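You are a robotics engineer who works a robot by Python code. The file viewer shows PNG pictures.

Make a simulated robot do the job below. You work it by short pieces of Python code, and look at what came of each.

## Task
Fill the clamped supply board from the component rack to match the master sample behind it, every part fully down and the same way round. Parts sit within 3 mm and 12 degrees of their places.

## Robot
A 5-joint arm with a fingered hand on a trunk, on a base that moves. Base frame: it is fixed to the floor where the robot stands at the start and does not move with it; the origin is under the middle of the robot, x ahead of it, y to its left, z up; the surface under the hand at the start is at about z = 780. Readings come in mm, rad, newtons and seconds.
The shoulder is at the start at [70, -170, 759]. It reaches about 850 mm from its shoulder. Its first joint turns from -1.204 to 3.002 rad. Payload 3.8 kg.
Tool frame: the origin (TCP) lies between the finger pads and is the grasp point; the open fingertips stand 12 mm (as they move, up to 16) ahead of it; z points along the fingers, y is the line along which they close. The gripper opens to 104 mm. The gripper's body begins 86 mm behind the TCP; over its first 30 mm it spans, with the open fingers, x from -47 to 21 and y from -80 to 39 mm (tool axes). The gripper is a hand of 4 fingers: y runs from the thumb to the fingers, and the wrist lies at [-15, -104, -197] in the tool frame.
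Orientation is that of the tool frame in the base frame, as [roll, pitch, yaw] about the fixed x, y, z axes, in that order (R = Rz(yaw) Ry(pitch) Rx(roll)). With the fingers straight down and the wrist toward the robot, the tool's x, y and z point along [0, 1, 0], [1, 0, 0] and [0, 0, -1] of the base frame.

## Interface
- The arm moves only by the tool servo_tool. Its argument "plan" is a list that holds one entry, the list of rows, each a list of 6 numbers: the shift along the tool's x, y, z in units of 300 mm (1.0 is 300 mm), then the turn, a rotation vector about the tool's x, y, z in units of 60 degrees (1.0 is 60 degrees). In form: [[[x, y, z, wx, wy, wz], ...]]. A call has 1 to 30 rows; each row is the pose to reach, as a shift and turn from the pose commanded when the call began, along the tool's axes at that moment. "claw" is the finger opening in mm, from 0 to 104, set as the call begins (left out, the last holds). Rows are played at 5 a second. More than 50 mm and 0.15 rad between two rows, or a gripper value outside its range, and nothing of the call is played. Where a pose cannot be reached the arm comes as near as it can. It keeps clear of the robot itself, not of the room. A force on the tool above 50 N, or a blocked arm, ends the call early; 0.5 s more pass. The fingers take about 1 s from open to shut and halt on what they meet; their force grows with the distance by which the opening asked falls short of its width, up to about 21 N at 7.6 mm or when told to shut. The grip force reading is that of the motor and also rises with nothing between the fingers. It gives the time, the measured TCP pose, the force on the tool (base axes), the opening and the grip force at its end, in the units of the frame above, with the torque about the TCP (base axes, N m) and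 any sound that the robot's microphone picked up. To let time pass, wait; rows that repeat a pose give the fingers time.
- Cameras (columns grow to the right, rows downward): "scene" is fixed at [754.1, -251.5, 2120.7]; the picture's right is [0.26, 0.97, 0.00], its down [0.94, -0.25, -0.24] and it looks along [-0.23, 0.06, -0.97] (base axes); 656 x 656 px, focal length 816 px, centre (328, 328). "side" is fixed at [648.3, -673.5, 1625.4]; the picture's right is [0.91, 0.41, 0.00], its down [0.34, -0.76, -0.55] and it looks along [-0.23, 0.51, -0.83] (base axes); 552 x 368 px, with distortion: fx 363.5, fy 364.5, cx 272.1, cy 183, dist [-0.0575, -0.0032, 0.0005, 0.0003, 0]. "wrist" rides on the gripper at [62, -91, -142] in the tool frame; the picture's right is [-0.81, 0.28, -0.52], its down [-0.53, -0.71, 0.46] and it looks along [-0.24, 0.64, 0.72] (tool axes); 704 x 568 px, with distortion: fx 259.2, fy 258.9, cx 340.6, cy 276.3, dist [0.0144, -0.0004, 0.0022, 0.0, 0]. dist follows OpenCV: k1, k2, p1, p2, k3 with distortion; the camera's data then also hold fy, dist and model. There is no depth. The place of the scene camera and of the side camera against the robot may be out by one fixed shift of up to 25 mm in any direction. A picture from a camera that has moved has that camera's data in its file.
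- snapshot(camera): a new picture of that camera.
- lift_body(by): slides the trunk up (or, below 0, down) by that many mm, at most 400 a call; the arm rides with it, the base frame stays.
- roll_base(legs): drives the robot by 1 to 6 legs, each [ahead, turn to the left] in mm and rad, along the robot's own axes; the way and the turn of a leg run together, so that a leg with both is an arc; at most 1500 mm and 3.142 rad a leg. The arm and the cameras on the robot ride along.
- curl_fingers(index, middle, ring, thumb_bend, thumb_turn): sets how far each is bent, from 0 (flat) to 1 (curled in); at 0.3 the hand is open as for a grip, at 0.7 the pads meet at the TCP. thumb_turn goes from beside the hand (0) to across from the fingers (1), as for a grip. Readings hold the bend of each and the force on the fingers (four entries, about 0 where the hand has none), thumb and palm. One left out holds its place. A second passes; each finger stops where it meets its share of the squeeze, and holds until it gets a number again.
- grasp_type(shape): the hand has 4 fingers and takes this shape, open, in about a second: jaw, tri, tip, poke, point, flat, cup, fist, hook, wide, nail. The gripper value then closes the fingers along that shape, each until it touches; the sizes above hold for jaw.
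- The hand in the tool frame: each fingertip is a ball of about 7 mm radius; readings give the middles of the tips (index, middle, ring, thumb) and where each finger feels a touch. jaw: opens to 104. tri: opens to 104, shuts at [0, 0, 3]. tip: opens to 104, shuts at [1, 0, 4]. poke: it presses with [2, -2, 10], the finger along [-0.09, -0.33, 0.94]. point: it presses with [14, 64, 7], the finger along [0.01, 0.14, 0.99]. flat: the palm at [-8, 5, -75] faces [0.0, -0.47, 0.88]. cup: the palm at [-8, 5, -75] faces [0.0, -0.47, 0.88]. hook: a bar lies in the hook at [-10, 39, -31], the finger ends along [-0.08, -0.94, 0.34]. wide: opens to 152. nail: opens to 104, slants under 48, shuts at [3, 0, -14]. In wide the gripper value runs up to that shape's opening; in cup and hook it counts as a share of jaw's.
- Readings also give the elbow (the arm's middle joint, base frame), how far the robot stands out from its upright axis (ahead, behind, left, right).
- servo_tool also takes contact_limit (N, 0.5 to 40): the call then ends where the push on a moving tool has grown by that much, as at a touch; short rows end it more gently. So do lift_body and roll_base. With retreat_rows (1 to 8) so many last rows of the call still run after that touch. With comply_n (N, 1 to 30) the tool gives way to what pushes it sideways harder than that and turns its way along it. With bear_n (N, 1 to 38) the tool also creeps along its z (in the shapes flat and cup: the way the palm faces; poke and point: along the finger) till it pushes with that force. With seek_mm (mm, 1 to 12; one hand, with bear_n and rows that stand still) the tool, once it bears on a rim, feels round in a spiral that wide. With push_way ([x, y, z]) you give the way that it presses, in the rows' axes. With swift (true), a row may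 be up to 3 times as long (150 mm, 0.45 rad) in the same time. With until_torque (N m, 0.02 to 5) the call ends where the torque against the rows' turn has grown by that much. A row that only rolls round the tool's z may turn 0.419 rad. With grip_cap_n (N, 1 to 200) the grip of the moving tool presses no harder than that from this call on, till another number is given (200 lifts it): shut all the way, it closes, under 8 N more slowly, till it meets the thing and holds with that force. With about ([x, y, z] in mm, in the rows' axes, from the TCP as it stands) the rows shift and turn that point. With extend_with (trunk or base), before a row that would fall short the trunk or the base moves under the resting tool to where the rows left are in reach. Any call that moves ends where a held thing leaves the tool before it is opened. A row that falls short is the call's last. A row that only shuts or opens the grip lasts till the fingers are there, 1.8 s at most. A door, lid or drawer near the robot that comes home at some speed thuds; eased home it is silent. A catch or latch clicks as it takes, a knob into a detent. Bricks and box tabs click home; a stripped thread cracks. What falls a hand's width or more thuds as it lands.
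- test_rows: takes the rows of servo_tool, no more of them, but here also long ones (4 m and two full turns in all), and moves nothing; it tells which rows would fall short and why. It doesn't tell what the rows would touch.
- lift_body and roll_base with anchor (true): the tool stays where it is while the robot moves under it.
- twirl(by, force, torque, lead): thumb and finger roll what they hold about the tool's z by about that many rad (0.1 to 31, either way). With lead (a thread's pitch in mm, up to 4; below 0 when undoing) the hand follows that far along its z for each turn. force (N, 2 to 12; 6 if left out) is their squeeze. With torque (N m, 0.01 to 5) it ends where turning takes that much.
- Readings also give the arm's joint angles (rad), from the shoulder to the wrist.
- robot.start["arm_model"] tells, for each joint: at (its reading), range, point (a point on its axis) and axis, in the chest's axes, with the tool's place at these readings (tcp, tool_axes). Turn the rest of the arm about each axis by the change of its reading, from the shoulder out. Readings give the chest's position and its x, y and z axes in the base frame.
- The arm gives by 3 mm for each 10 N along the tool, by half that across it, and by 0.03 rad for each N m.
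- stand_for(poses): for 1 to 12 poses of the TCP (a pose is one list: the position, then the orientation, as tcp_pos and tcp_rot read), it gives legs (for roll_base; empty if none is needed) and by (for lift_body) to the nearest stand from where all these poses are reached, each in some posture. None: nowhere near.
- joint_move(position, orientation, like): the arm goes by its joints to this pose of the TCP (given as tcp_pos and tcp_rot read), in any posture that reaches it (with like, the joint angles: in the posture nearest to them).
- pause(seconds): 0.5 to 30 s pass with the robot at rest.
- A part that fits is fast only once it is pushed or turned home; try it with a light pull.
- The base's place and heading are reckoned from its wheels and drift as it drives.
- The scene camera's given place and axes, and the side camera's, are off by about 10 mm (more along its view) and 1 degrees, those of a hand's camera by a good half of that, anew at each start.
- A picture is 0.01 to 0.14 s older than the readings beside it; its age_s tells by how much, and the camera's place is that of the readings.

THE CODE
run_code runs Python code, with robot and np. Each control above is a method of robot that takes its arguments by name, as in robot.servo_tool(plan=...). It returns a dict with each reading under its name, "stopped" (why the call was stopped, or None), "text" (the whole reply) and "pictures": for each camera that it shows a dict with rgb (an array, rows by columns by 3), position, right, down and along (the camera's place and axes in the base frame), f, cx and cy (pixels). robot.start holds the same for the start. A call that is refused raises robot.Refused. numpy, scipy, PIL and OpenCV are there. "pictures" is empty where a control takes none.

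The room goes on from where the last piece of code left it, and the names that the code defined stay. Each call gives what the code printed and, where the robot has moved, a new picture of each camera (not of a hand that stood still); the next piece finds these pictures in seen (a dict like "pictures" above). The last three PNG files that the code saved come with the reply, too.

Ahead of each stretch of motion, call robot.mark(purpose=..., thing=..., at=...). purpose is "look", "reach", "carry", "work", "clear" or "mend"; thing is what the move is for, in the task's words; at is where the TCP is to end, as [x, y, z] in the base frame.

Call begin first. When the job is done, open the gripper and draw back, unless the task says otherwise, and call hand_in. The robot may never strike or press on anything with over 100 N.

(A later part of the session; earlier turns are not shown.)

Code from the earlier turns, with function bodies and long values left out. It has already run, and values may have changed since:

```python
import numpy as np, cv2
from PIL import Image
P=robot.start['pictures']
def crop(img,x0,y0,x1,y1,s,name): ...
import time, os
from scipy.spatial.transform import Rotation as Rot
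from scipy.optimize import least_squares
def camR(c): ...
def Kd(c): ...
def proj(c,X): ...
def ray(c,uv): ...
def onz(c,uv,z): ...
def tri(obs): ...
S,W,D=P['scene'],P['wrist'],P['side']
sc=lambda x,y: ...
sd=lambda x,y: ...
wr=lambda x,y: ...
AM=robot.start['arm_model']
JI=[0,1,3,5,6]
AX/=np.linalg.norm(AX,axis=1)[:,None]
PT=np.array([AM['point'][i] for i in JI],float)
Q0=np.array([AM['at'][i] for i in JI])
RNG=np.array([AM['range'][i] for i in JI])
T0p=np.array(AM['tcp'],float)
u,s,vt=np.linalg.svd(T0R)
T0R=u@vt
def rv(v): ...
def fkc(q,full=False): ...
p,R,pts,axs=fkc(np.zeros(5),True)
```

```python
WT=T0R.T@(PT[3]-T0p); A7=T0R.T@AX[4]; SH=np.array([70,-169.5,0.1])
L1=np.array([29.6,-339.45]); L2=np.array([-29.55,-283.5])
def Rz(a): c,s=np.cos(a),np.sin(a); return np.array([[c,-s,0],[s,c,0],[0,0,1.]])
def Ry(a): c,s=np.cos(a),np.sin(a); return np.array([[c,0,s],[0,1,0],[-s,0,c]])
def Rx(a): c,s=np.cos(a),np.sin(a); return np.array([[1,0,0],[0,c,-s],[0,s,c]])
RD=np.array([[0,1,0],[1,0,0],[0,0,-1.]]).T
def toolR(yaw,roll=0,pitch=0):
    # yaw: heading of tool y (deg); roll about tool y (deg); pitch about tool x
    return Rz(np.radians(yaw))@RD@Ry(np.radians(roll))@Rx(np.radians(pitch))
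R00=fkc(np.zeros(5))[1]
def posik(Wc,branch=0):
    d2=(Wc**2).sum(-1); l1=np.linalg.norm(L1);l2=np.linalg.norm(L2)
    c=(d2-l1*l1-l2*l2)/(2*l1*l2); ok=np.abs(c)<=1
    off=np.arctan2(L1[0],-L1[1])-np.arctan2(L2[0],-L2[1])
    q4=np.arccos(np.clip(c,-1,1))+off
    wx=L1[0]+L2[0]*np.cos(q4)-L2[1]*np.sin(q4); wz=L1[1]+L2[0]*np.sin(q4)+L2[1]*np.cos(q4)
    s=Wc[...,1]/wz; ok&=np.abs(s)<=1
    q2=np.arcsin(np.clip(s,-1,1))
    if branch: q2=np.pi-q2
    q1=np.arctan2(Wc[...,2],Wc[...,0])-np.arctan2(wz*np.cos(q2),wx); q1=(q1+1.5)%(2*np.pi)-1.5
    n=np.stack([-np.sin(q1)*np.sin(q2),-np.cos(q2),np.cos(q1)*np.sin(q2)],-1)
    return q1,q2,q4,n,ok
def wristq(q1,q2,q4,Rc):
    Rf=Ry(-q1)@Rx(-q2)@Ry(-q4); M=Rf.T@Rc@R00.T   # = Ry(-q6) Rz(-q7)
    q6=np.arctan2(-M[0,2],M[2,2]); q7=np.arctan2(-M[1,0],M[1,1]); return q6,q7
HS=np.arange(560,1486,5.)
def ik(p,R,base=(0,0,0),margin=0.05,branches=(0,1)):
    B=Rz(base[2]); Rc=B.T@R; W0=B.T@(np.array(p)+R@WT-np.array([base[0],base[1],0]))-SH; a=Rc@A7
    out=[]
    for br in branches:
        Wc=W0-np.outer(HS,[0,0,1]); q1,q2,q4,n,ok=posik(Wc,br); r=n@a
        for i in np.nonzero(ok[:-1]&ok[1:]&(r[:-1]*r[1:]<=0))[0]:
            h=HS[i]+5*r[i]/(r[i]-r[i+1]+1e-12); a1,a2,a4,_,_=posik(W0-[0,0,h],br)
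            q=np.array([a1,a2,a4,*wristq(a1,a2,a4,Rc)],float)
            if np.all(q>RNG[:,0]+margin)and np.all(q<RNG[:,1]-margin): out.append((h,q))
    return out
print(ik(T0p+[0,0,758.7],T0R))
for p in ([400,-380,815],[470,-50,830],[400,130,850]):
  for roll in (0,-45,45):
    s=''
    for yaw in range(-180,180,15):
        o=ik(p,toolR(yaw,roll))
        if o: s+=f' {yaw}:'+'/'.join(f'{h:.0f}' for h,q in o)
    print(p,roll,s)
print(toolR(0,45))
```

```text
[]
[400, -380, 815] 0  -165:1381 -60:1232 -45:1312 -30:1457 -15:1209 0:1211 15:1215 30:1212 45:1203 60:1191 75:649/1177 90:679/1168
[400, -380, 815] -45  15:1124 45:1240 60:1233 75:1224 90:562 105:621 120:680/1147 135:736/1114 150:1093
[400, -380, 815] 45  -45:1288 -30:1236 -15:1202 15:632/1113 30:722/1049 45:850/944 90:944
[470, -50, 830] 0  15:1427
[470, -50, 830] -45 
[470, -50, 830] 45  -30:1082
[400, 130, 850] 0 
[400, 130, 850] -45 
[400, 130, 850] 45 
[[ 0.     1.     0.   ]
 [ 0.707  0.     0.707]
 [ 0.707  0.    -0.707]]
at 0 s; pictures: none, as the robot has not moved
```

```python
rng=np.random.default_rng(0)
for k in range(6):
    q=Q0 if k==0 else RNG[:,0]+(RNG[:,1]-RNG[:,0])*rng.random(5)
    p,R=fkc(q); o=ik(p+[0,0,900],R,margin=0)
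    print(q,[(round(h,1),qq) for h,qq in o])
W0=T0p+[0,0,758.7]+T0R@WT-SH
for h in (700,740,750,758.7,770,790,830):
    a1,a2,a4,n,ok=posik(W0-[0,0,h]); print(h,a1,a2,a4,n@(T0R@A7),ok)
```

```text
[ 2.216 -0.277  0.304 -1.874  0.277] [(np.float64(900.0), array([ 2.217, -0.277,  0.303, -1.874,  0.277]))]
[ 1.472  0.399  0.136 -1.941  1.881] []
[2.608 1.398 1.843 0.175 2.612] [(np.float64(900.0), array([2.608, 1.398, 1.843, 0.175, 2.612]))]
[ 2.209 -0.393  2.16  -1.872  1.379] [(np.float64(899.9), array([ 2.209, -0.393,  2.159, -1.872,  1.379]))]
[-0.428  2.16   1.377 -0.804 -0.464] [(np.float64(900.0), array([-0.428,  2.16 ,  1.377, -0.804, -0.464]))]
[-1.035 -0.033  1.697  0.591  0.693] [(np.float64(898.6), array([-1.039, -0.033,  1.703,  0.588,  0.693]))]
700 2.3339184153539985 -0.27519230179394005 0.19083763531896009 -0.03179060420958488 False
740 2.2911372322112666 -0.27519230179394005 0.19083763531896009 -0.020219852515565965 False
750 2.279797577010195 -0.27519230179394005 0.19083763531896009 -0.01714581364054956 False
758.7 2.216697508132917 -0.27726625119593223 0.30279747539331825 -1.098306978532347e-05 True
770 2.0979261676462775 -0.28642424714364634 0.5248714273403057 0.033465655910383335 True
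790 1.978439509702263 -0.3009829279588633 0.7239997239717704 0.06995580842401761 True
830 1.8040622830684518 -0.3301463363956746 0.9770750129816055 0.12999287878854587 True
at 0 s; pictures: none, as the robot has not moved
```

```python
def rpy(r): return Rot.from_euler('xyz',r).as_matrix()
st=robot.start; Rt=rpy(st['tcp_rot']); pt=np.array(st['tcp_pos'])
tips=np.array(st['fingertips'])@Rt.T+pt
def draw(c,pts,x0,y0,x1,y1,s,name,lines=(),img=None):
    im=np.array(Image.fromarray((c['rgb'] if img is None else img)[y0:y1,x0:x1]).resize((int((x1-x0)*s),int((y1-y0)*s)),Image.BICUBIC))
    f=lambda u:(int(round(((u[0]-x0+.5)*s-.5)*16)),int(round(((u[1]-y0+.5)*s-.5)*16)))
    if len(pts):
        for u in proj(c,pts): cv2.circle(im,f(u),40,(255,0,255),-1,cv2.LINE_AA,4)
    for L in lines:
        u=proj(c,L)
        for a,b in zip(u[:-1],u[1:]): cv2.line(im,f(a),f(b),(255,0,255),1,cv2.LINE_AA,4)
    if name: Image.fromarray(im).save(name)
    return im
ex=np.array([[62,-91,-142],WT,[0,0,0]])@Rt.T+pt
a=draw(S,np.r_[tips,ex],400,190,560,430,4,None)
b=draw(D,np.r_[tips,ex],290,0,410,120,8,None)
Image.fromarray(np.concatenate([a,b],1)).save('a.png')
draw(W,tips,260,170,500,460,3,'b.png')
for nm,u,v in [('screw',sc(199,979),wr(1269,617)),('hole',sc(480,640),wr(897,778)),('hole',sc(267,887),wr(1194,657)),('hole',sc(412,650),wr(961,817))]:
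    print(nm,onz(S,[u],820),onz(W,[v],820))
```

```text
screw [[ 585.825 -154.191  820.   ]] [[ 604.592 -158.963  820.   ]]
hole [[502.383 -35.5   820.   ]] [[516.148 -34.528 820.   ]]
hole [[ 562.813 -125.014  820.   ]] [[ 579.784 -128.068  820.   ]]
hole [[499.812 -57.904 820.   ]] [[513.314 -58.057 820.   ]]
at 0 s; pictures: a.png, b.png
```

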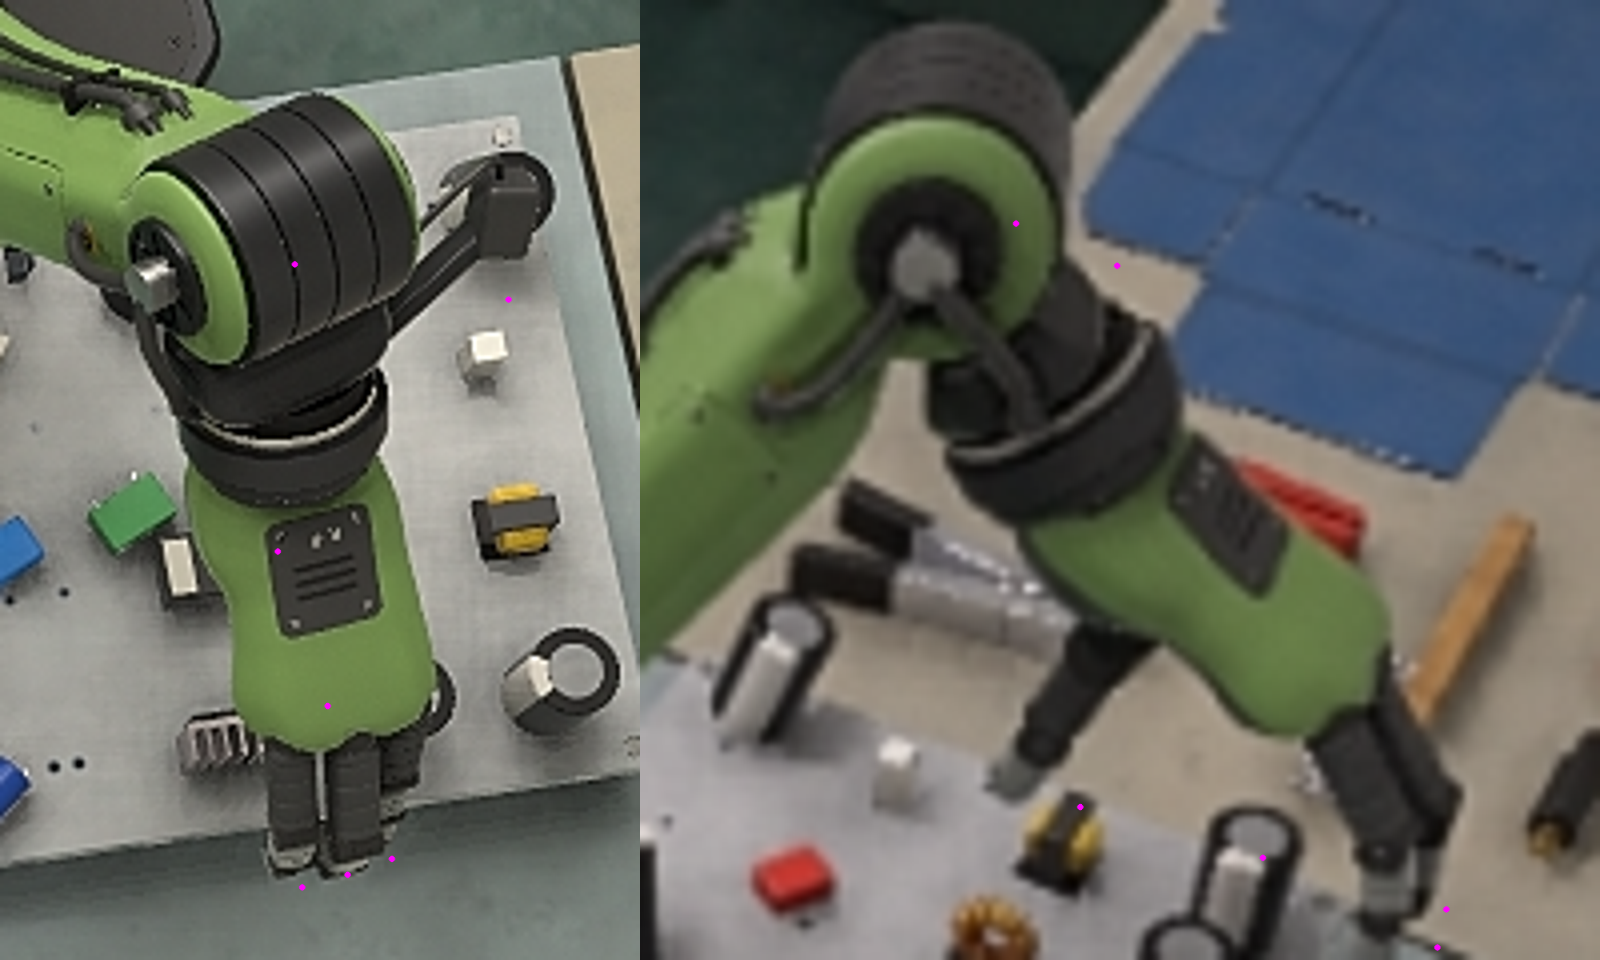

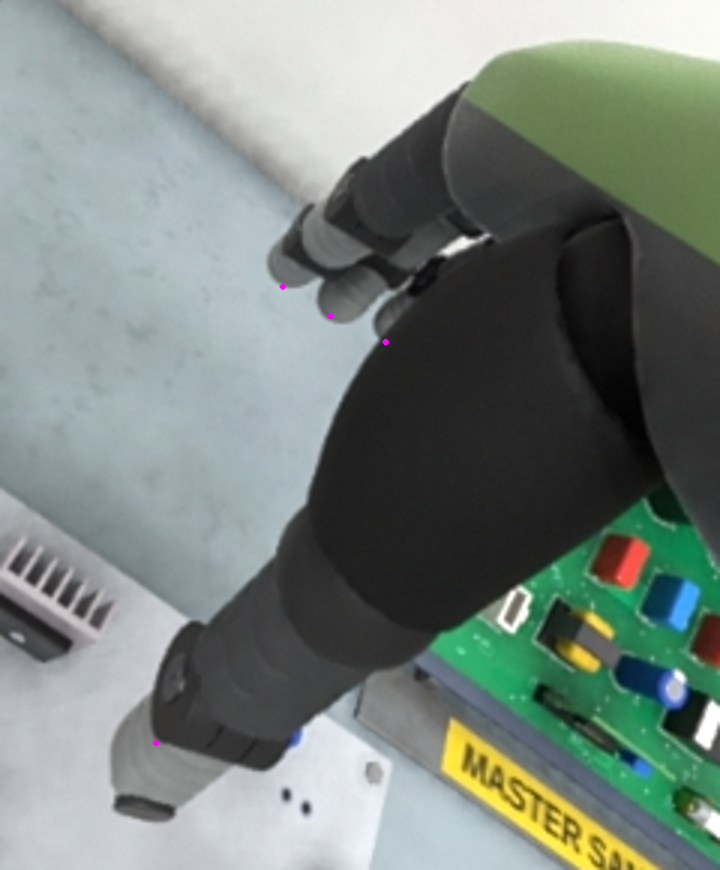

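```python
sb=lambda x,y:(220+x/4-.5,y/4-.5)
for z in (120,200):
    print(z,onz(S,[sb(78,690),sb(120,635),sb(770,465),sb(850,505),sb(938,800),sb(925,845),sb(145,970),sb(763,563),sb(184,706)],z)[:,:2].round().tolist())
print(tri([(S,sb(184,706)),(D,(140+141/7-.5,170+324/7-.5))]))
OFF=np.array([14,-1,0.]); TH=np.radians(-6.65); RT=Rz(TH)
tb=lambda X:(np.atleast_2d(X))@RT   # base->table frame
sa=lambda x,y:(80+x/5-.5,240+y/5-.5)
print('edge',tb(onz(S,[(61,271),(541,204)],780)+OFF))
slots=dict(fuse=(403,262),card=(700,222),term=(208,362),whA=(370,381),relay=(506,361),el1=(655,340),trafo=(788,308),conn=(910,265),yel=(208,532),choke=(326,517),whB=(445,498),red1=(557,483),blue=(677,465),red2=(797,447),el2=(924,429),sink=(266,695),c1=(436,667),c2=(597,643),c3=(757,620),c4=(917,597))
for k,v in slots.items(): print(k,tb(onz(S,[sa(*v)],800)+OFF)[0].round())
print('board',tb(onz(S,[sa(120,263),sa(977,141),sa(1052,688),sa(170,820)],800)+OFF).round())
print('rack',tb(onz(S,[sc(50,187),sc(1046,45),sc(1223,853),sc(177,1012)],820)+OFF).round())
for k,v,z in [('fuse',(200,210),826),('red',(220,408),832),('yel',(299,461),832),('conn',(372,327),832),('wh',(213,563),832),('blue',(407,590),832),('term',(566,541),832),('card',(252,682),825),('elA',(203,775),829),('elB',(387,897),829),('trafo',(1043,548),845),('whS',(1010,332),845),('capA',(1120,738),875),('sink',(680,830),850)]:
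    print(k,tb(onz(S,[sc(*v)],z)+OFF)[0].round())
print('board z',tri([(S,sa(977,141)),(D,(140+612/7-.5,170+112/7-.5))]),tri([(S,sa(170,820)),(D,(140+612/7-.5,170+1040/7-.5))]),tri([(S,sa(120,263)),(D,(140+136/7-.5,170+745/7-.5))]))
```

```text
120 [[-185.0, -242.0], [-216.0, -206.0], [-223.0, 246.0], [-180.0, 289.0], [37.0, 284.0], [65.0, 266.0], [16.0, -246.0], [-155.0, 221.0], [-156.0, -177.0]]
200 [[-148.0, -242.0], [-177.0, -208.0], [-184.0, 226.0], [-143.0, 268.0], [66.0, 262.0], [93.0, 246.0], [46.0, -246.0], [-119.0, 202.0], [-119.0, -180.0]]
(array([-109.875, -181.314,  224.701]), [array([-0.3, -0.6]), array([0.4, 0.1])])
edge [[ 303.641 -553.256  780.   ]
 [ 304.226  288.285  780.   ]]
fuse [ 372. -385.  800.]
card [ 373. -285.  800.]
term [ 397. -453.  800.]
whA [ 412. -400.  800.]
relay [ 412. -354.  800.]
el1 [ 412. -304.  800.]
trafo [ 407. -259.  800.]
conn [ 398. -216.  800.]
yel [ 455. -458.  800.]
choke [ 456. -419.  800.]
whB [ 455. -379.  800.]
red1 [ 456. -342.  800.]
blue [ 456. -302.  800.]
red2 [ 455. -262.  800.]
el2 [ 455. -219.  800.]
sink [ 513. -444.  800.]
c1 [ 512. -388.  800.]
c2 [ 511. -335.  800.]
c3 [ 512. -282.  800.]
c4 [ 512. -229.  800.]
board [[ 359. -479.  800.]
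 [ 358. -188.  800.]
 [ 548. -189.  800.]
 [ 549. -479.  800.]]
rack [[342. -93. 820.]
 [341. 249. 820.]
 [622. 249. 820.]
 [623. -93. 820.]]
fuse [359. -44. 826.]
red [430. -49. 832.]
yel [452. -26. 832.]
conn [410.   5. 832.]
wh [482. -60. 832.]
blue [500.   1. 832.]
term [491.  55. 832.]
card [521. -53. 825.]
elA [550. -74. 829.]
elB [598. -22. 829.]
trafo [519. 205. 845.]
whS [446. 209. 845.]
capA [589. 207. 875.]
sink [593.  71. 850.]
board z (array([ 316.853, -227.848,  796.365]), [array([-0.4, -1.1]), array([0.7, 0.3])]) (array([ 477.594, -538.229,  799.792]), [array([0.2, 0.8]), array([-0.6, -0.3])]) (array([ 284.385, -518.088,  792.028]), [array([0.1, 0.3]), array([-0.2, -0.1])])
at 0 s; pictures: none, as the robot has not moved
```

```python
# planning in table frame (base pose given in table frame)
def thint(p,R,c,hmin=1000,hmax=1460):
    out=[]
    for th in range(-90,151,10):
        o=[(h,q) for h,q in ik(p,R,(c[0],c[1],np.radians(th)),margin=0.12) if hmin<h<hmax and q[2]>0.45]
        if o: out.append(f"{th}:{'/'.join(f'{h:.0f}' for h,q in o)}")
    return ' '.join(out)
for c in [(0,0),(0,-150)]:
    print('centre',c)
    for nm,p in [('c1',[512,-388,845]),('term',[397,-453,815]),('el2',[455,-219,815]),('capA',[589,207,865]),('relay',[515,80,835]),('capC',[380,215,865]),('card',[521,-53,850])]:
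        for yaw in (0,90,-90,180):
            s=thint(p,toolR(yaw),c)
            if s: print(' ',nm,yaw,s)
```

```text
centre (0, 0)
  c1 0 0:1178 10:1243 30:1373 40:1455 80:1270
  c1 90 10:1132
  c1 -90 20:1406
  term 0 -10:1162 0:1235 10:1304 20:1378 30:1453
  term 90 -10:1025
  term -90 0:1249 10:1387
  el2 0 -20:1267 20:1211 30:1317/1397
  el2 90 10:1129
  el2 -90 40:1456
  capA 0 60:1267 70:1396
  capA 90 50:1031 60:1197 70:1279 80:1341 90:1393 100:1438
  capA -90 70:1415
  relay 0 50:1237 60:1316 70:1354 80:1367
  relay 90 40:1114 50:1223 70:1348 80:1399 90:1447
  capC 0 90:1300 100:1362 110:1403
  capC 90 80:1333 90:1420
  card 0 30:1321 40:1368 50:1370
  card 90 30:1174 40:1263 80:1440
  card -90 50:1437
centre (0, -150)
  c1 0 -20:1252 30:1301
  c1 90 10:1075 20:1213
  c1 -90 30:1366
  term 0 0:1169 20:1349
  term 90 0:1144
  term -90 30:1427
  el2 0 30:1241 40:1261
  el2 90 20:1066 30:1195
  capA 0 80:1350
  capA 90 70:1135 80:1231 100:1354 110:1399 120:1423 140:1318
  relay 0 70:1260 80:1363 90:1428
  relay 90 60:1163 70:1248 90:1377 100:1438
  capC 0 100:1362
  capC 90 80:1212 100:1364
  capC 180 80:1146
  card 0 50:1227 60:1325 70:1374 80:1397
  card 90 40:1093 50:1220 70:1353 80:1405 90:1455
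at 0 s; pictures: none, as the robot has not moved
```

```python
p=np.array([512,-388,845.]);R=toolR(0)
for th in (-20,-10,0,10,20,30,40,50,60):
    B=Rz(np.radians(th)); Rc=B.T@R; W0=B.T@(p+R@WT)-SH; a=Rc@A7
    q1,q2,q4,n,ok=posik(W0-np.outer(HS,[0,0,1])); r=n@a
    print(th,W0.round(),[ (round(h),q.round(2).tolist()) for h,q in ik(p,R,(0,0,np.radians(th)),margin=-1)], r[ok][::12].round(2))
```

```text
-20 [ 451.  -70. 1042.] [] [-0.2  -0.25 -0.28 -0.31 -0.34 -0.37 -0.39 -0.4  -0.4  -0.4  -0.38 -0.37 -0.35 -0.33 -0.32]
-10 [ 401. -157. 1042.] [(595, [-0.53, 2.88, 0.44, 1.55, 2.76]), (1073, [-0.76, 2.59, 1.82, -0.05, 2.46])] [-0.09 -0.19 -0.27 -0.35 -0.43 -0.51 -0.57 -0.61 -0.61 -0.59 -0.55 -0.5  -0.46 -0.42 -0.38]
0 [ 338. -233. 1042.] [(586, [2.22, 0.41, 0.59, -2.16, -0.41]), (1178, [-0.93, 2.25, 1.82, -0.24, 2.25])] [ 0.07 -0.1  -0.23 -0.38 -0.53 -0.67 -0.79 -0.84 -0.83 -0.78 -0.7  -0.62 -0.55 -0.48 -0.43 -0.39]
10 [ 261. -298. 1042.] [(622, [2.06, 0.61, 0.98, -2.37, -0.46]), (1243, [-0.97, 1.9, 1.76, -0.3, 2.04])] [ 0.22  0.01 -0.18 -0.4  -0.67 -0.94 -0.5  -0.47 -0.43 -0.39]
20 [ 175. -349. 1042.] [(655, [1.99, 0.83, 1.19, -2.48, -0.53])] [ 0.36  0.13 -0.11 -0.47 -0.17 -0.28 -0.3 ]
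30 [  81. -383. 1042.] [(685, [1.97, 1.06, 1.32, -2.54, -0.6]), (1373, [-0.87, 1.19, 1.42, -0.17, 1.6])] [ 0.56  0.33  0.04 -0.6  -0.08 -0.17]
40 [ -17. -401. 1042.] [(718, [1.98, 1.3, 1.4, -2.56, -0.68]), (1455, [-0.7, 0.89, 1.0, 0.05, 1.41])] [ 0.75  0.56  0.29  0.34  0.08 -0.05]
50 [-117. -402. 1042.] [] [0.88 0.77 0.61 0.61 0.31 0.14]
60 [-215. -385. 1042.] [(806, [2.06, 1.78, 1.49, -2.5, -0.87])] [0.94 0.92 0.88 0.75 0.69 0.48 0.32 0.18]
at 0 s; pictures: none, as the robot has not moved
```

```python
import pickle
LOG=[]   # every reply with pictures
def rec(r,tag=''):
    global CUR
    CUR=r
    if r.get('pictures'): LOG.append(dict(tag=tag,r=r))
    return r
rec(robot.start,'start')
def show(r,keys=('time_s','stopped','tcp_pos','tcp_rot','contact_force','gripper_width','grip_force','bend','fingertips','joint angles','robot x, y, heading','chest position')):
    print({k:r.get(k) for k in keys})
robot.mark(purpose='reach',thing='first component in the rack',at=[598.7,14.7,988.0])
r=rec(robot.grasp_type(shape='tip')); print(r['text'])
```

```text
time_s: 0.9
tcp_pos: [598.7, 14.6, 988.0]
tcp_rot: [3.141, 0.0, 1.57]
contact_force: [0.5, -0.9, -0.3]
ft_torque: [0.0, -0.01, 0.0]
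gripper_width: 103.5
grip_force: 0.1
shape: tip
bend: [0.31, 0.9, 0.92, 0.3, 0.97]
finger forces: [0.1, 0.0, 0.1, 0.0, 0.0, 0.0]
fingertips: [[0.1, 57.9, 2.7], [-8.6, -3.9, -41.6], [-25.4, -6.4, -50.2], [0.3, -58.6, 2.3]]
joint angles: [2.217, -0.278, 0.0, 0.302, 0.0, -1.873, 0.278]
elbow: [311.5, -76.5, 978.2]
trunk travel left (down, up): [-211.0, 729.0]
robot x, y, heading: [-1.5, -2.6, 0.002]
stands out: [665.0, 272.0, 309.0, 309.0]
chest position: [0.4, 0.2, 758.7]
chest axes: [[1.0, 0.0, 0.0], [0.0, 1.0, 0.0001], [0.0, -0.0001, 1.0]]
at 1 s; pictures: scene, wrist, side
```

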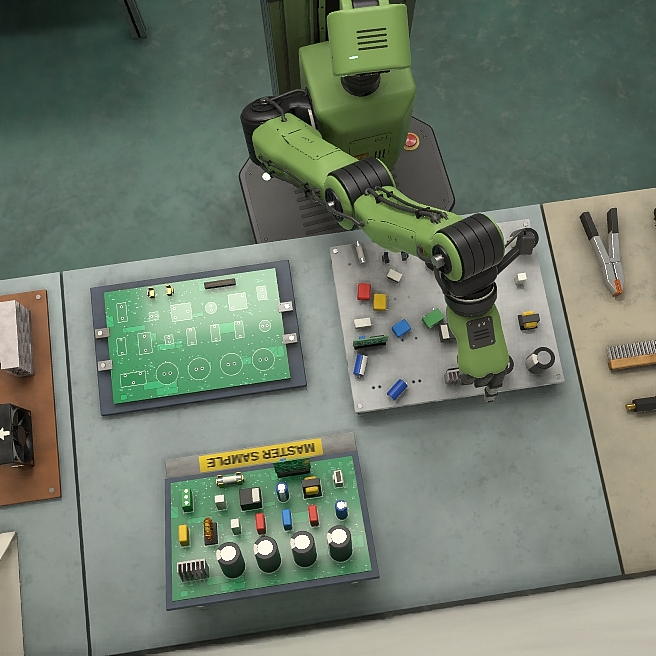

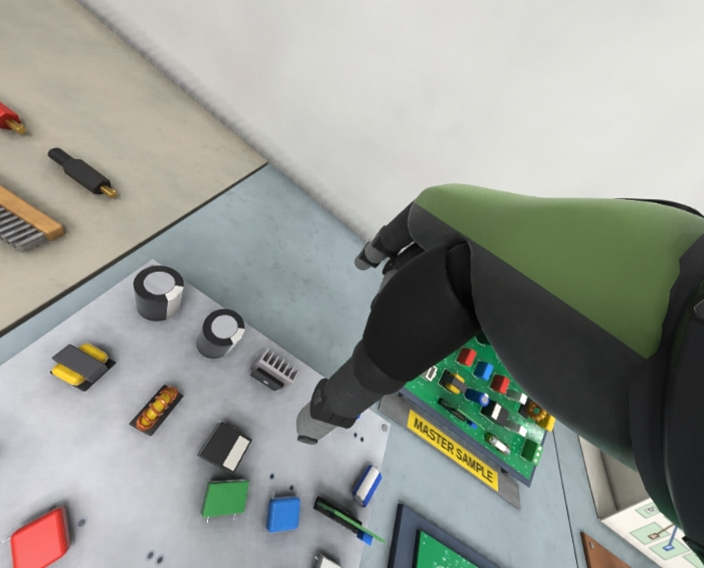

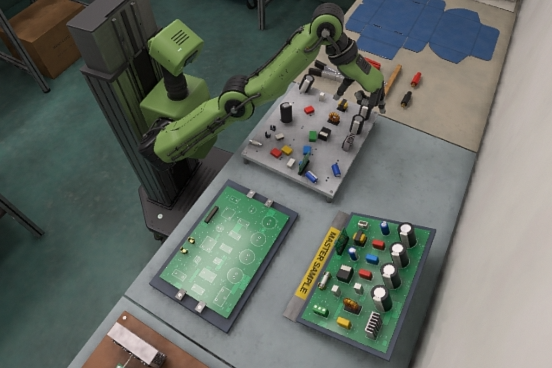

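```python
r=rec(robot.lift_body(by=400)); show(r)
def snap(cams=('wrist','scene','side'),tag=''):
    r=dict(CUR); r['pictures']={}
    for c in cams:
        s=robot.snapshot(camera=c); r['pictures'].update(s['pictures'])
    LOG.append(dict(tag=tag,r=r)); return r
r=snap(tag='high')
print(r['pictures']['wrist']['position'])
crop(r['pictures']['scene']['rgb'],320,210,580,420,5,'a.png')
```

```text
{'time_s': 6.0, 'stopped': None, 'tcp_pos': [599.6, 13.8, 1388.1], 'tcp_rot': [3.14, 0.0, 1.57], 'contact_force': [0.9, 0.0, 0.2], 'gripper_width': 104.0, 'grip_force': 0.1, 'bend': [0.3, 0.93, 0.95, 0.3, 0.97], 'fingertips': [[0.4, 57.9, 1.6], [-9.2, -4.5, -46.6], [-26.3, -6.2, -55.2], [-0.2, -60.7, 1.8]], 'joint angles': [2.22, -0.278, 0.0, 0.298, 0.0, -1.871, 0.278], 'robot x, y, heading': [-1.5, -2.6, 0.002], 'chest position': [-0.2, 0.3, 1157.6]}
[ 508.    77.4 1529.9]
at 6 s; pictures: scene, wrist, side, a.png
```

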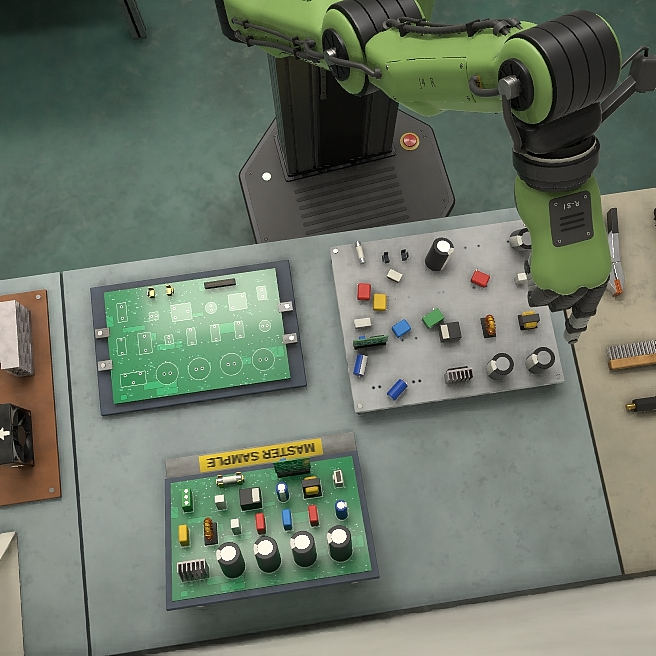

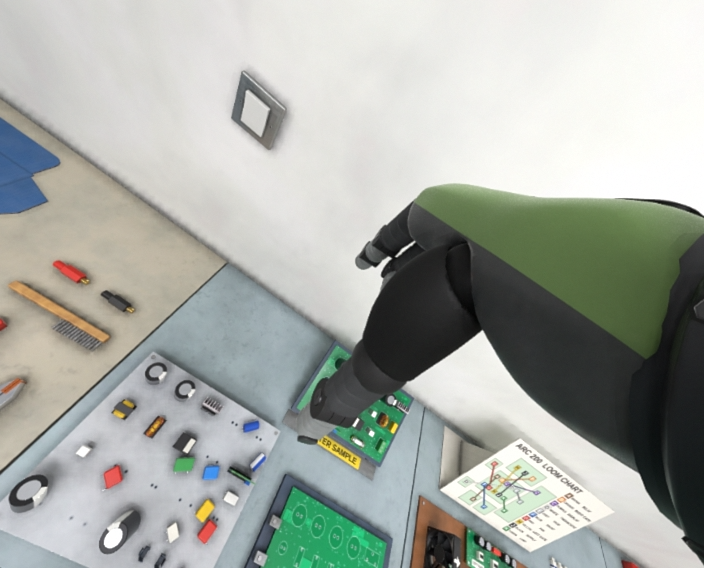

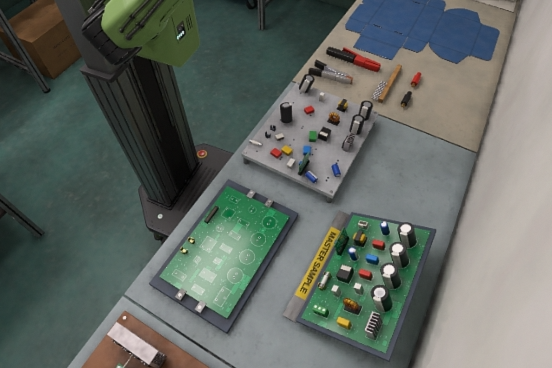

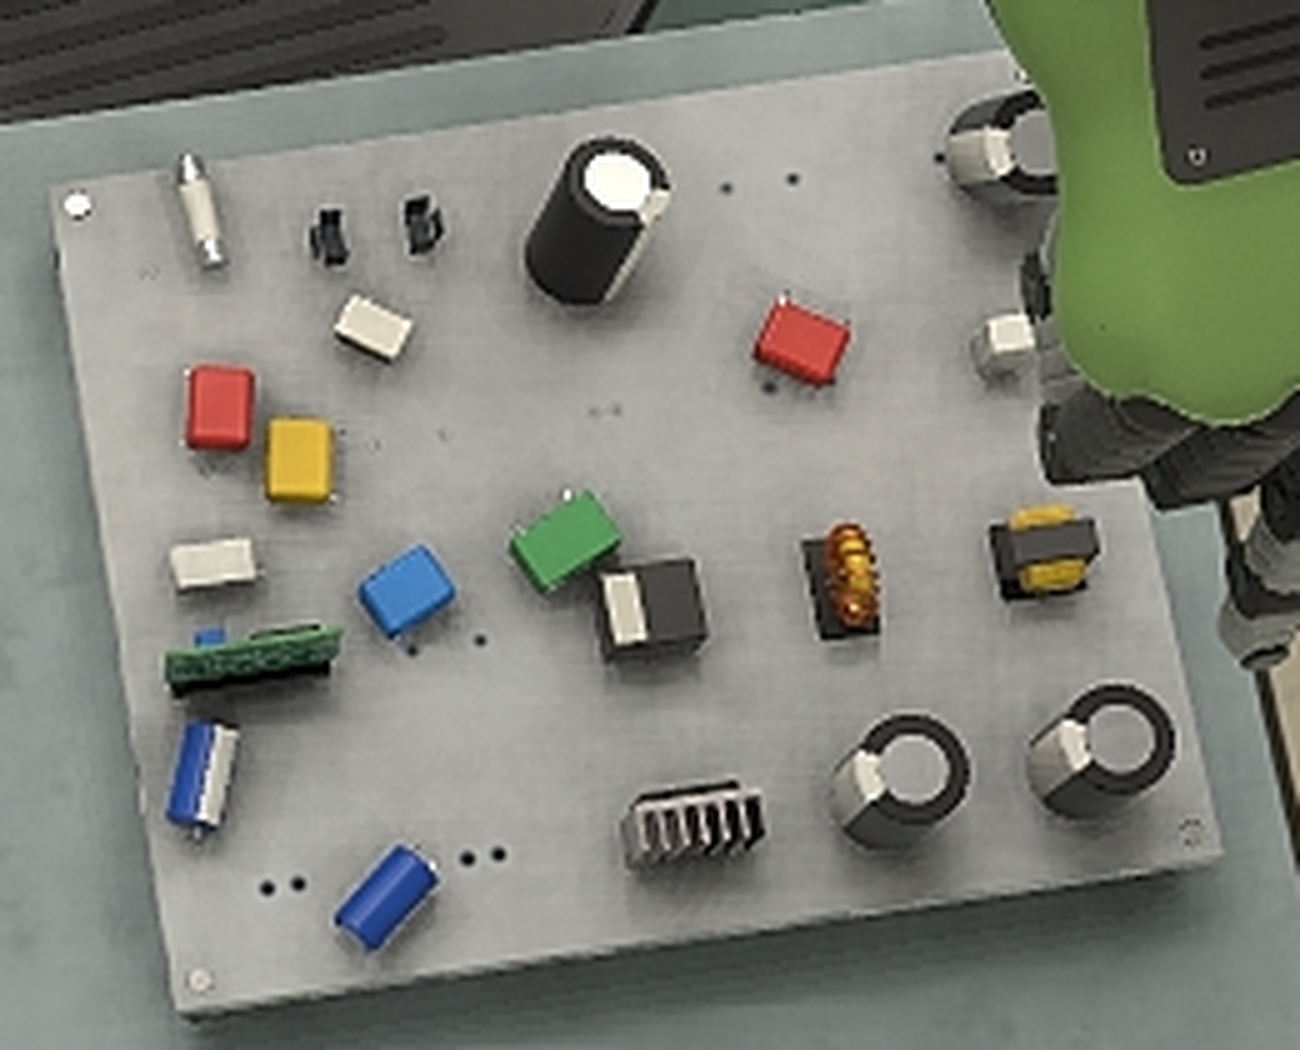

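```python
H=LOG[-1]['r']['pictures']
crop(H['wrist']['rgb'],0,340,290,568,5,'a.png')
a=draw(H['side'],[],270,68,340,135,12,None); b=draw(H['scene'],[],415,222,540,295,11,None)
Image.fromarray(a).save('b.png')
```

```text
at 6 s; pictures: a.png, b.png
```

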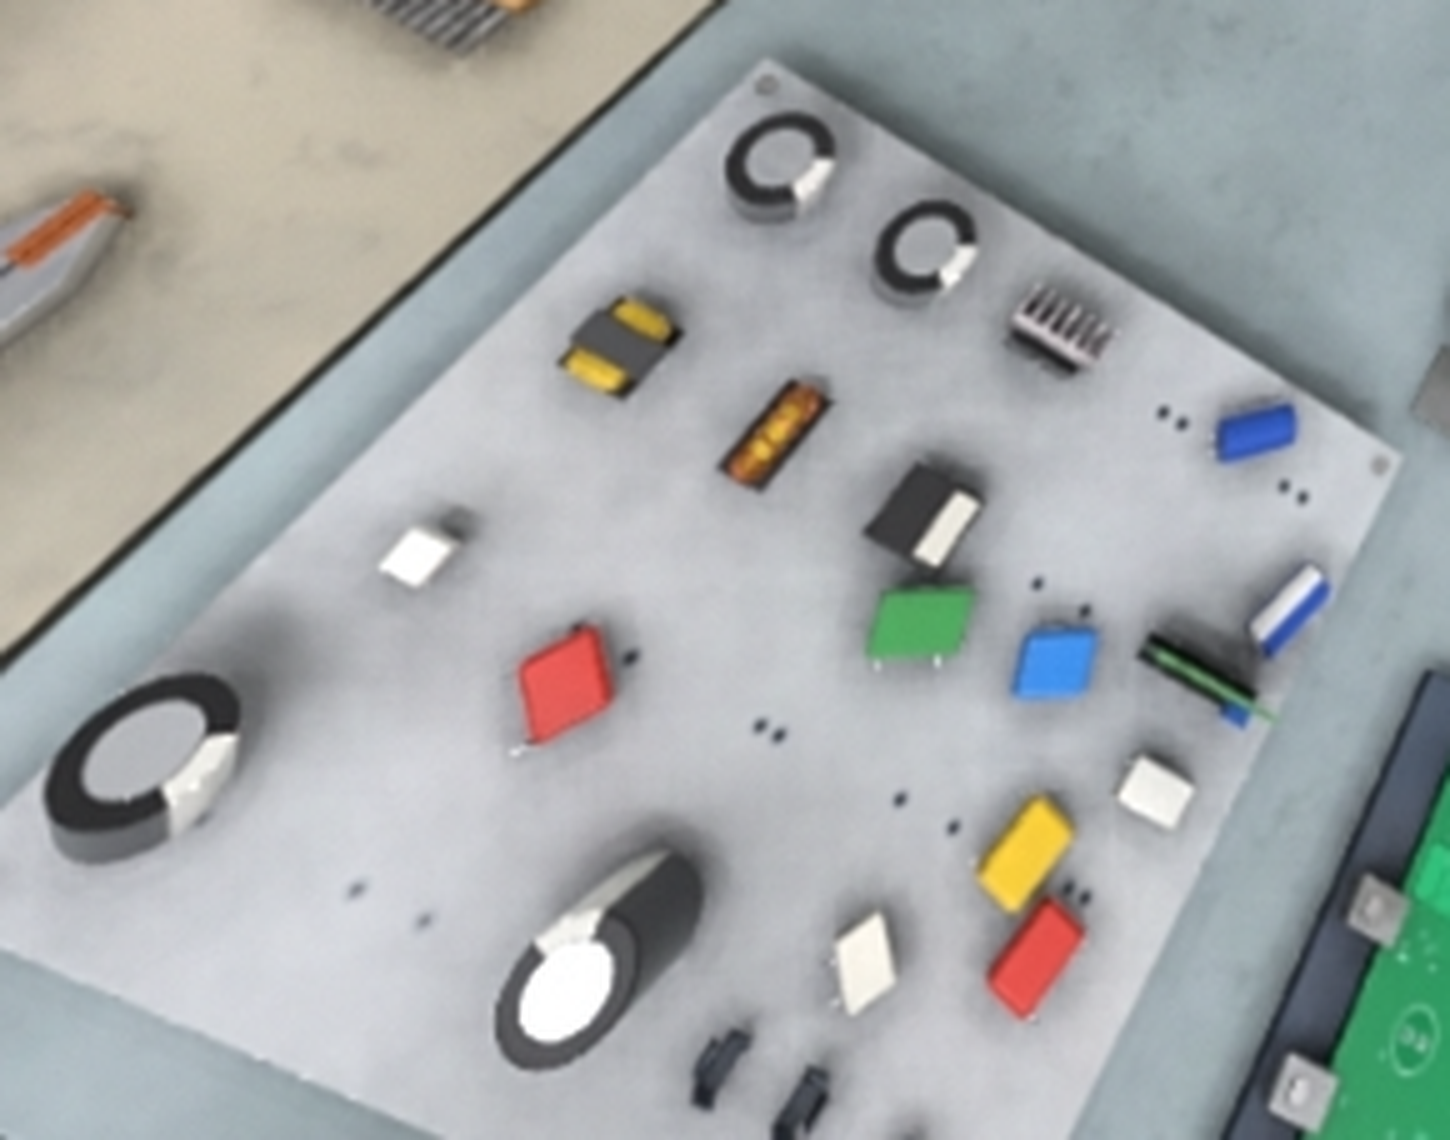

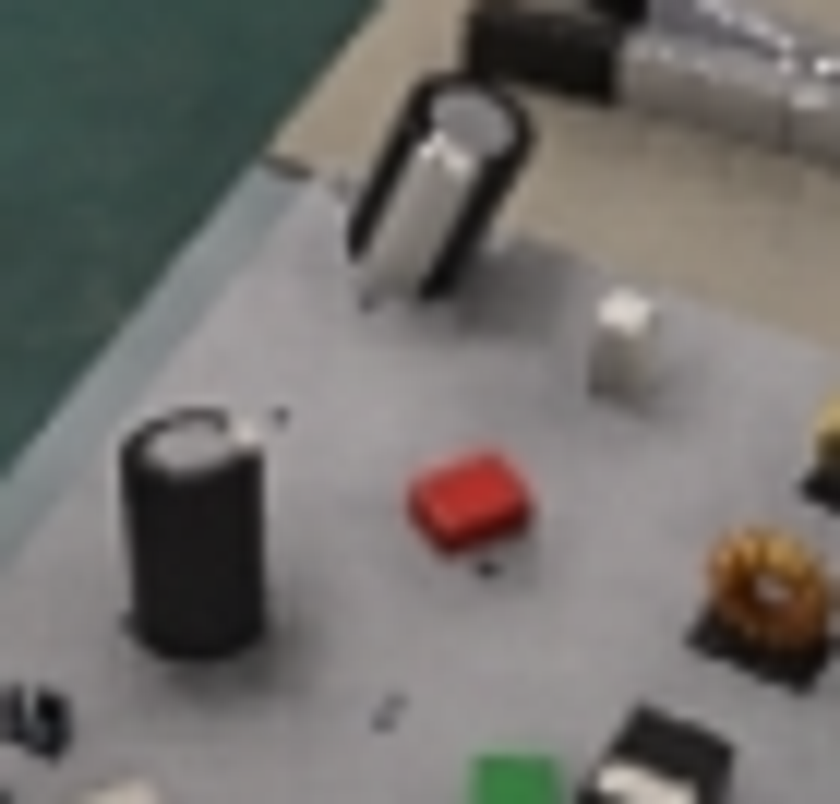

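```python
from scipy import ndimage as ndi
def gray(c): return cv2.cvtColor(c['rgb'],cv2.COLOR_RGB2GRAY).astype(np.float32)
def blob(g,uv,r=3,dark=True,it=4):
    uv=np.array(uv,float)
    for _ in range(it):
        ax=np.arange(-r-1,r+1.01,0.25); X,Y=np.meshgrid(ax,ax); d=np.hypot(X,Y)
        v=ndi.map_coordinates(g,[uv[1]+Y,uv[0]+X],order=1,mode='nearest')
        bg=np.median(v[(d>r)&(d<r+1)]); w=(bg-v) if dark else (v-bg); w=np.clip(w-0.25*w[d<r].max(),0,None)*(d<r)
        if w.sum()<=0: break
        uv=uv+[(w*X).sum()/w.sum(),(w*Y).sum()/w.sum()]
    return uv
WH=H['wrist']; SH_=H['scene']; DH=H['side']; wh=lambda x,y:(x/5-.5,340+y/5-.5); sdb=lambda x,y:(140+x/7-.5,170+y/7-.5)
O={}
O['scene']=dict(sFR=sc(199,979),sFL=sc(1191,832),sNR=sc(77,204),h1=sc(267,887),h2=sc(298,883),h3=sc(467,858),h4=sc(498,854),h6=sc(480,640),h7=sc(726,188),h8=sc(792,179),h9=sc(769,387),h12=sc(376,443),h13=sc(445,434),cFR=sc(177,1012),cFL=sc(1223,853),cNR=sc(50,187),
  bNL=sa(977,141),bNR=sa(120,263),bFL=sa(1052,688),bFR=sa(170,820))
O['side']=dict(sFR=sd(812,1051),sNR=sd(118,742),sFL=sd(1163,421),h1=sd(772,963),h2=sd(785,941),h4=sd(864,803),h5=sd(659,755),h6=sd(687,713),h8=sd(507,342),h9=sd(645,442),h12=sd(481,680),h13=sd(511,637),bNL=sdb(612,112),bFR=sdb(612,1040),bNR=sdb(136,745),bFL=sdb(1049,325))
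O['w1']=dict(sFL=wh(767,84),sFR=wh(1379,464),h1=wh(1302,496),h2=wh(1284,486),h3=wh(1182,423),h4=wh(1163,412),h5=wh(1085,610),h6=wh(1037,583),h9=wh(630,657),h10=wh(779,735),h11=wh(760,726),h12=wh(953,827),h13=wh(900,799),h7=wh(424,920),h8=wh(357,889),cFL=wh(768,58),cFR=wh(1404,457))
O['w0']=dict(sFR=wr(1269,617),h1=wr(1194,657),h2=wr(1173,642),h5=wr(961,817),h6=wr(897,778),h9=wr(271,932),h10=wr(527,1054),h11=wr(496,1040),cFL=wr(505,63),cFR=wr(1291,604))
CAM0=dict(scene=SH_,side=DH,w0=W,w1=WH)
for k in O:
    g=gray(CAM0[k])
    for n in O[k]:
        if n[0]=='h': O[k][n]=blob(g,O[k][n],r=2 if k!='w0' else 3)
# nominal hand-eye
def tcp(r): return np.array(r['tcp_pos'],float),rpy(r['tcp_rot'])
for L in (LOG[0],LOG[-1]):
    p,R=tcp(L['r']); c=L['r']['pictures']['wrist']; print(R.T@(c['position']-p)); print(R.T@camR(c))
p,R=tcp(LOG[0]['r']); HE_t0=R.T@(W['position']-p); HE_R0=R.T@camR(W)
def mk(c,pos,R):
    d=dict(c); d['position']=np.array(pos); d['right'],d['down'],d['along']=R.T; return d
def adj(c,x): return mk(c,c['position']+x[:3],rv(x[3:]*1e-3)@camR(c))
def wcam(r,he,c=None):
    p,R=tcp(r); return mk(c or r['pictures']['wrist'],p+R@(HE_t0+he[:3]),R@rv(he[3:6]*1e-3)@HE_R0)
names=sorted({n for k in O for n in O[k]})
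X0=np.array([ (onz(SH_,[O['scene'][n]],798 if n[0]=='b' else 820)[0]+OFF if n in O['scene'] else onz(WH,[O['w1'][n]],820)[0]) for n in names])
def unpack(x):
    cams=dict(scene=adj(SH_,x[0:6]+np.r_[x[18:21],0,0,0]),side=adj(DH,x[6:12]+np.r_[x[18:21],0,0,0]),w0=wcam(LOG[0]['r'],x[12:18]),w1=wcam(LOG[-1]['r'],x[12:18]))
    X=np.c_[x[23:].reshape(-1,2),[x[22] if n[0]=='b' else x[21]+(1 if n[0]=='s' else 0) for n in names]]
    return cams,X
def res(x):
    cams,X=unpack(x); o=[]
    for k in O:
        idx=[names.index(n) for n in O[k]]; o.append(((proj(cams[k],X[idx])-np.array(list(O[k].values())))/0.35).ravel())
    o+= [x[:12]/np.tile([6,6,8,12,12,12],2),x[12:18]/[3,3,3,6,6,6],x[18:21]/15]
    return np.concatenate(o)
s=least_squares(res,np.r_[np.zeros(21),820,798,X0[:,:2].ravel()],loss='soft_l1')
cams,X=unpack(s.x); print(s.x[:23].round(1),np.sqrt(np.mean(s.fun**2)))
for n,x in zip(names,X): print(n,tb(x)[0].round(1),end='; ')
```

```text
[  62.228  -90.765 -141.954]
[[-0.81  -0.534 -0.243]
 [ 0.276 -0.713  0.645]
 [-0.518  0.455  0.725]]
[  63.527  -91.425 -141.946]
[[-0.81  -0.534 -0.242]
 [ 0.275 -0.711  0.646]
 [-0.517  0.457  0.724]]
[  0.    0.5   2.1  -1.7  -2.    3.6   1.    0.8  -0.5  -6.    3.6 -16.1  -0.3  -0.3   0.2   7.   -1.   -0.5   7.5   9.2   5.8 834.7 810.4] 0.9096637723043599
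bFL [ 544.5 -181.7  810.4]; bFR [ 546.2 -471.3  810.4]; bNL [ 354.8 -182.3  810.4]; bNR [ 355.8 -472.1  810.4]; cFL [617.1 253.4 834.7]; cFR [619.3 -86.1 834.7]; cNR [339.7 -86.6 834.7]; h1 [583.9 -51.7 834.7]; h10 [442.7  79.2 834.7]; h11 [442.8  86.7 834.7]; h12 [443.5   6.6 834.7]; h13 [443.3  29.  834.7]; h2 [583.9 -41.6 834.7]; h3 [583.8  13.4 834.7]; h4 [583.7  23.4 834.7]; h5 [512.9   6.7 834.7]; h6 [513.2  29.4 834.7]; h7 [372.7 136.6 834.7]; h8 [372.7 159.2 834.7]; h9 [442.7 138.3 834.7]; sFL [608.8 244.7 835.7]; sFR [610.2 -76.9 835.7]; sNR [347.3 -78.9 835.7];
at 6 s; pictures: none, as the robot has not moved
```

```python
SC=cams['scene']; DC=cams['side']; HE=s.x[12:18].copy(); ZR=s.x[21]; ZB=s.x[22]
def tcam(c):  # camera expressed in table frame
    return mk(c,RT.T@c['position'],RT.T@camR(c))
def ortho(c,x0,x1,y0,y1,z,s,name=None,grid=20,interp=cv2.INTER_CUBIC):
    # table-frame camera; picture: up = +X', left = +Y'
    xs=x1-(np.arange(int((x1-x0)*s))+.5)/s; ys=y1-(np.arange(int((y1-y0)*s))+.5)/s
    XX,YY=np.meshgrid(xs,ys,indexing='ij'); u=proj(c,np.c_[XX.ravel(),YY.ravel(),np.full(XX.size,z)]).reshape(*XX.shape,2).astype(np.float32)
    im=cv2.remap(c['rgb'],u[...,0],u[...,1],interp)
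    if grid:
        for x in np.arange(np.ceil(x0/grid)*grid,x1,grid):
            r=int((x1-x)*s); cv2.putText(im,str(int(x)),(0,r+4),0,.42,(255,255,0),1,cv2.LINE_AA)
            for y in np.arange(np.ceil(y0/grid)*grid,y1,grid): cv2.circle(im,(int((y1-y)*s),r),1,(255,0,255),-1)
        for y in np.arange(np.ceil(y0/grid)*grid,y1,grid): cv2.putText(im,str(int(y)),(int((y1-y)*s)-14,12),0,.42,(255,255,0),1,cv2.LINE_AA)
    if name: Image.fromarray(im).save(name)
    return im
# average several overhead snapshots to cut the grain
sn=robot.snapshot(camera='scene'); print([k for k in sn])
acc=np.mean([robot.snapshot(camera='scene')['pictures']['scene']['rgb'].astype(float) for _ in range(4)],0)
print(np.abs(acc-SC['rgb']).mean())
SC['rgb']=acc.round().astype(np.uint8); SCt=tcam(SC); DCt=tcam(DC)
ortho(SCt,330,630,-100,260,ZR+12,4,'a.png')
ortho(SCt,345,555,-485,-170,ZB,4.5,'b.png');
```

```text
['stopped', 'text', 'taken', 'pictures']
0.6754326851576442
at 6 s; pictures: a.png, b.png
```

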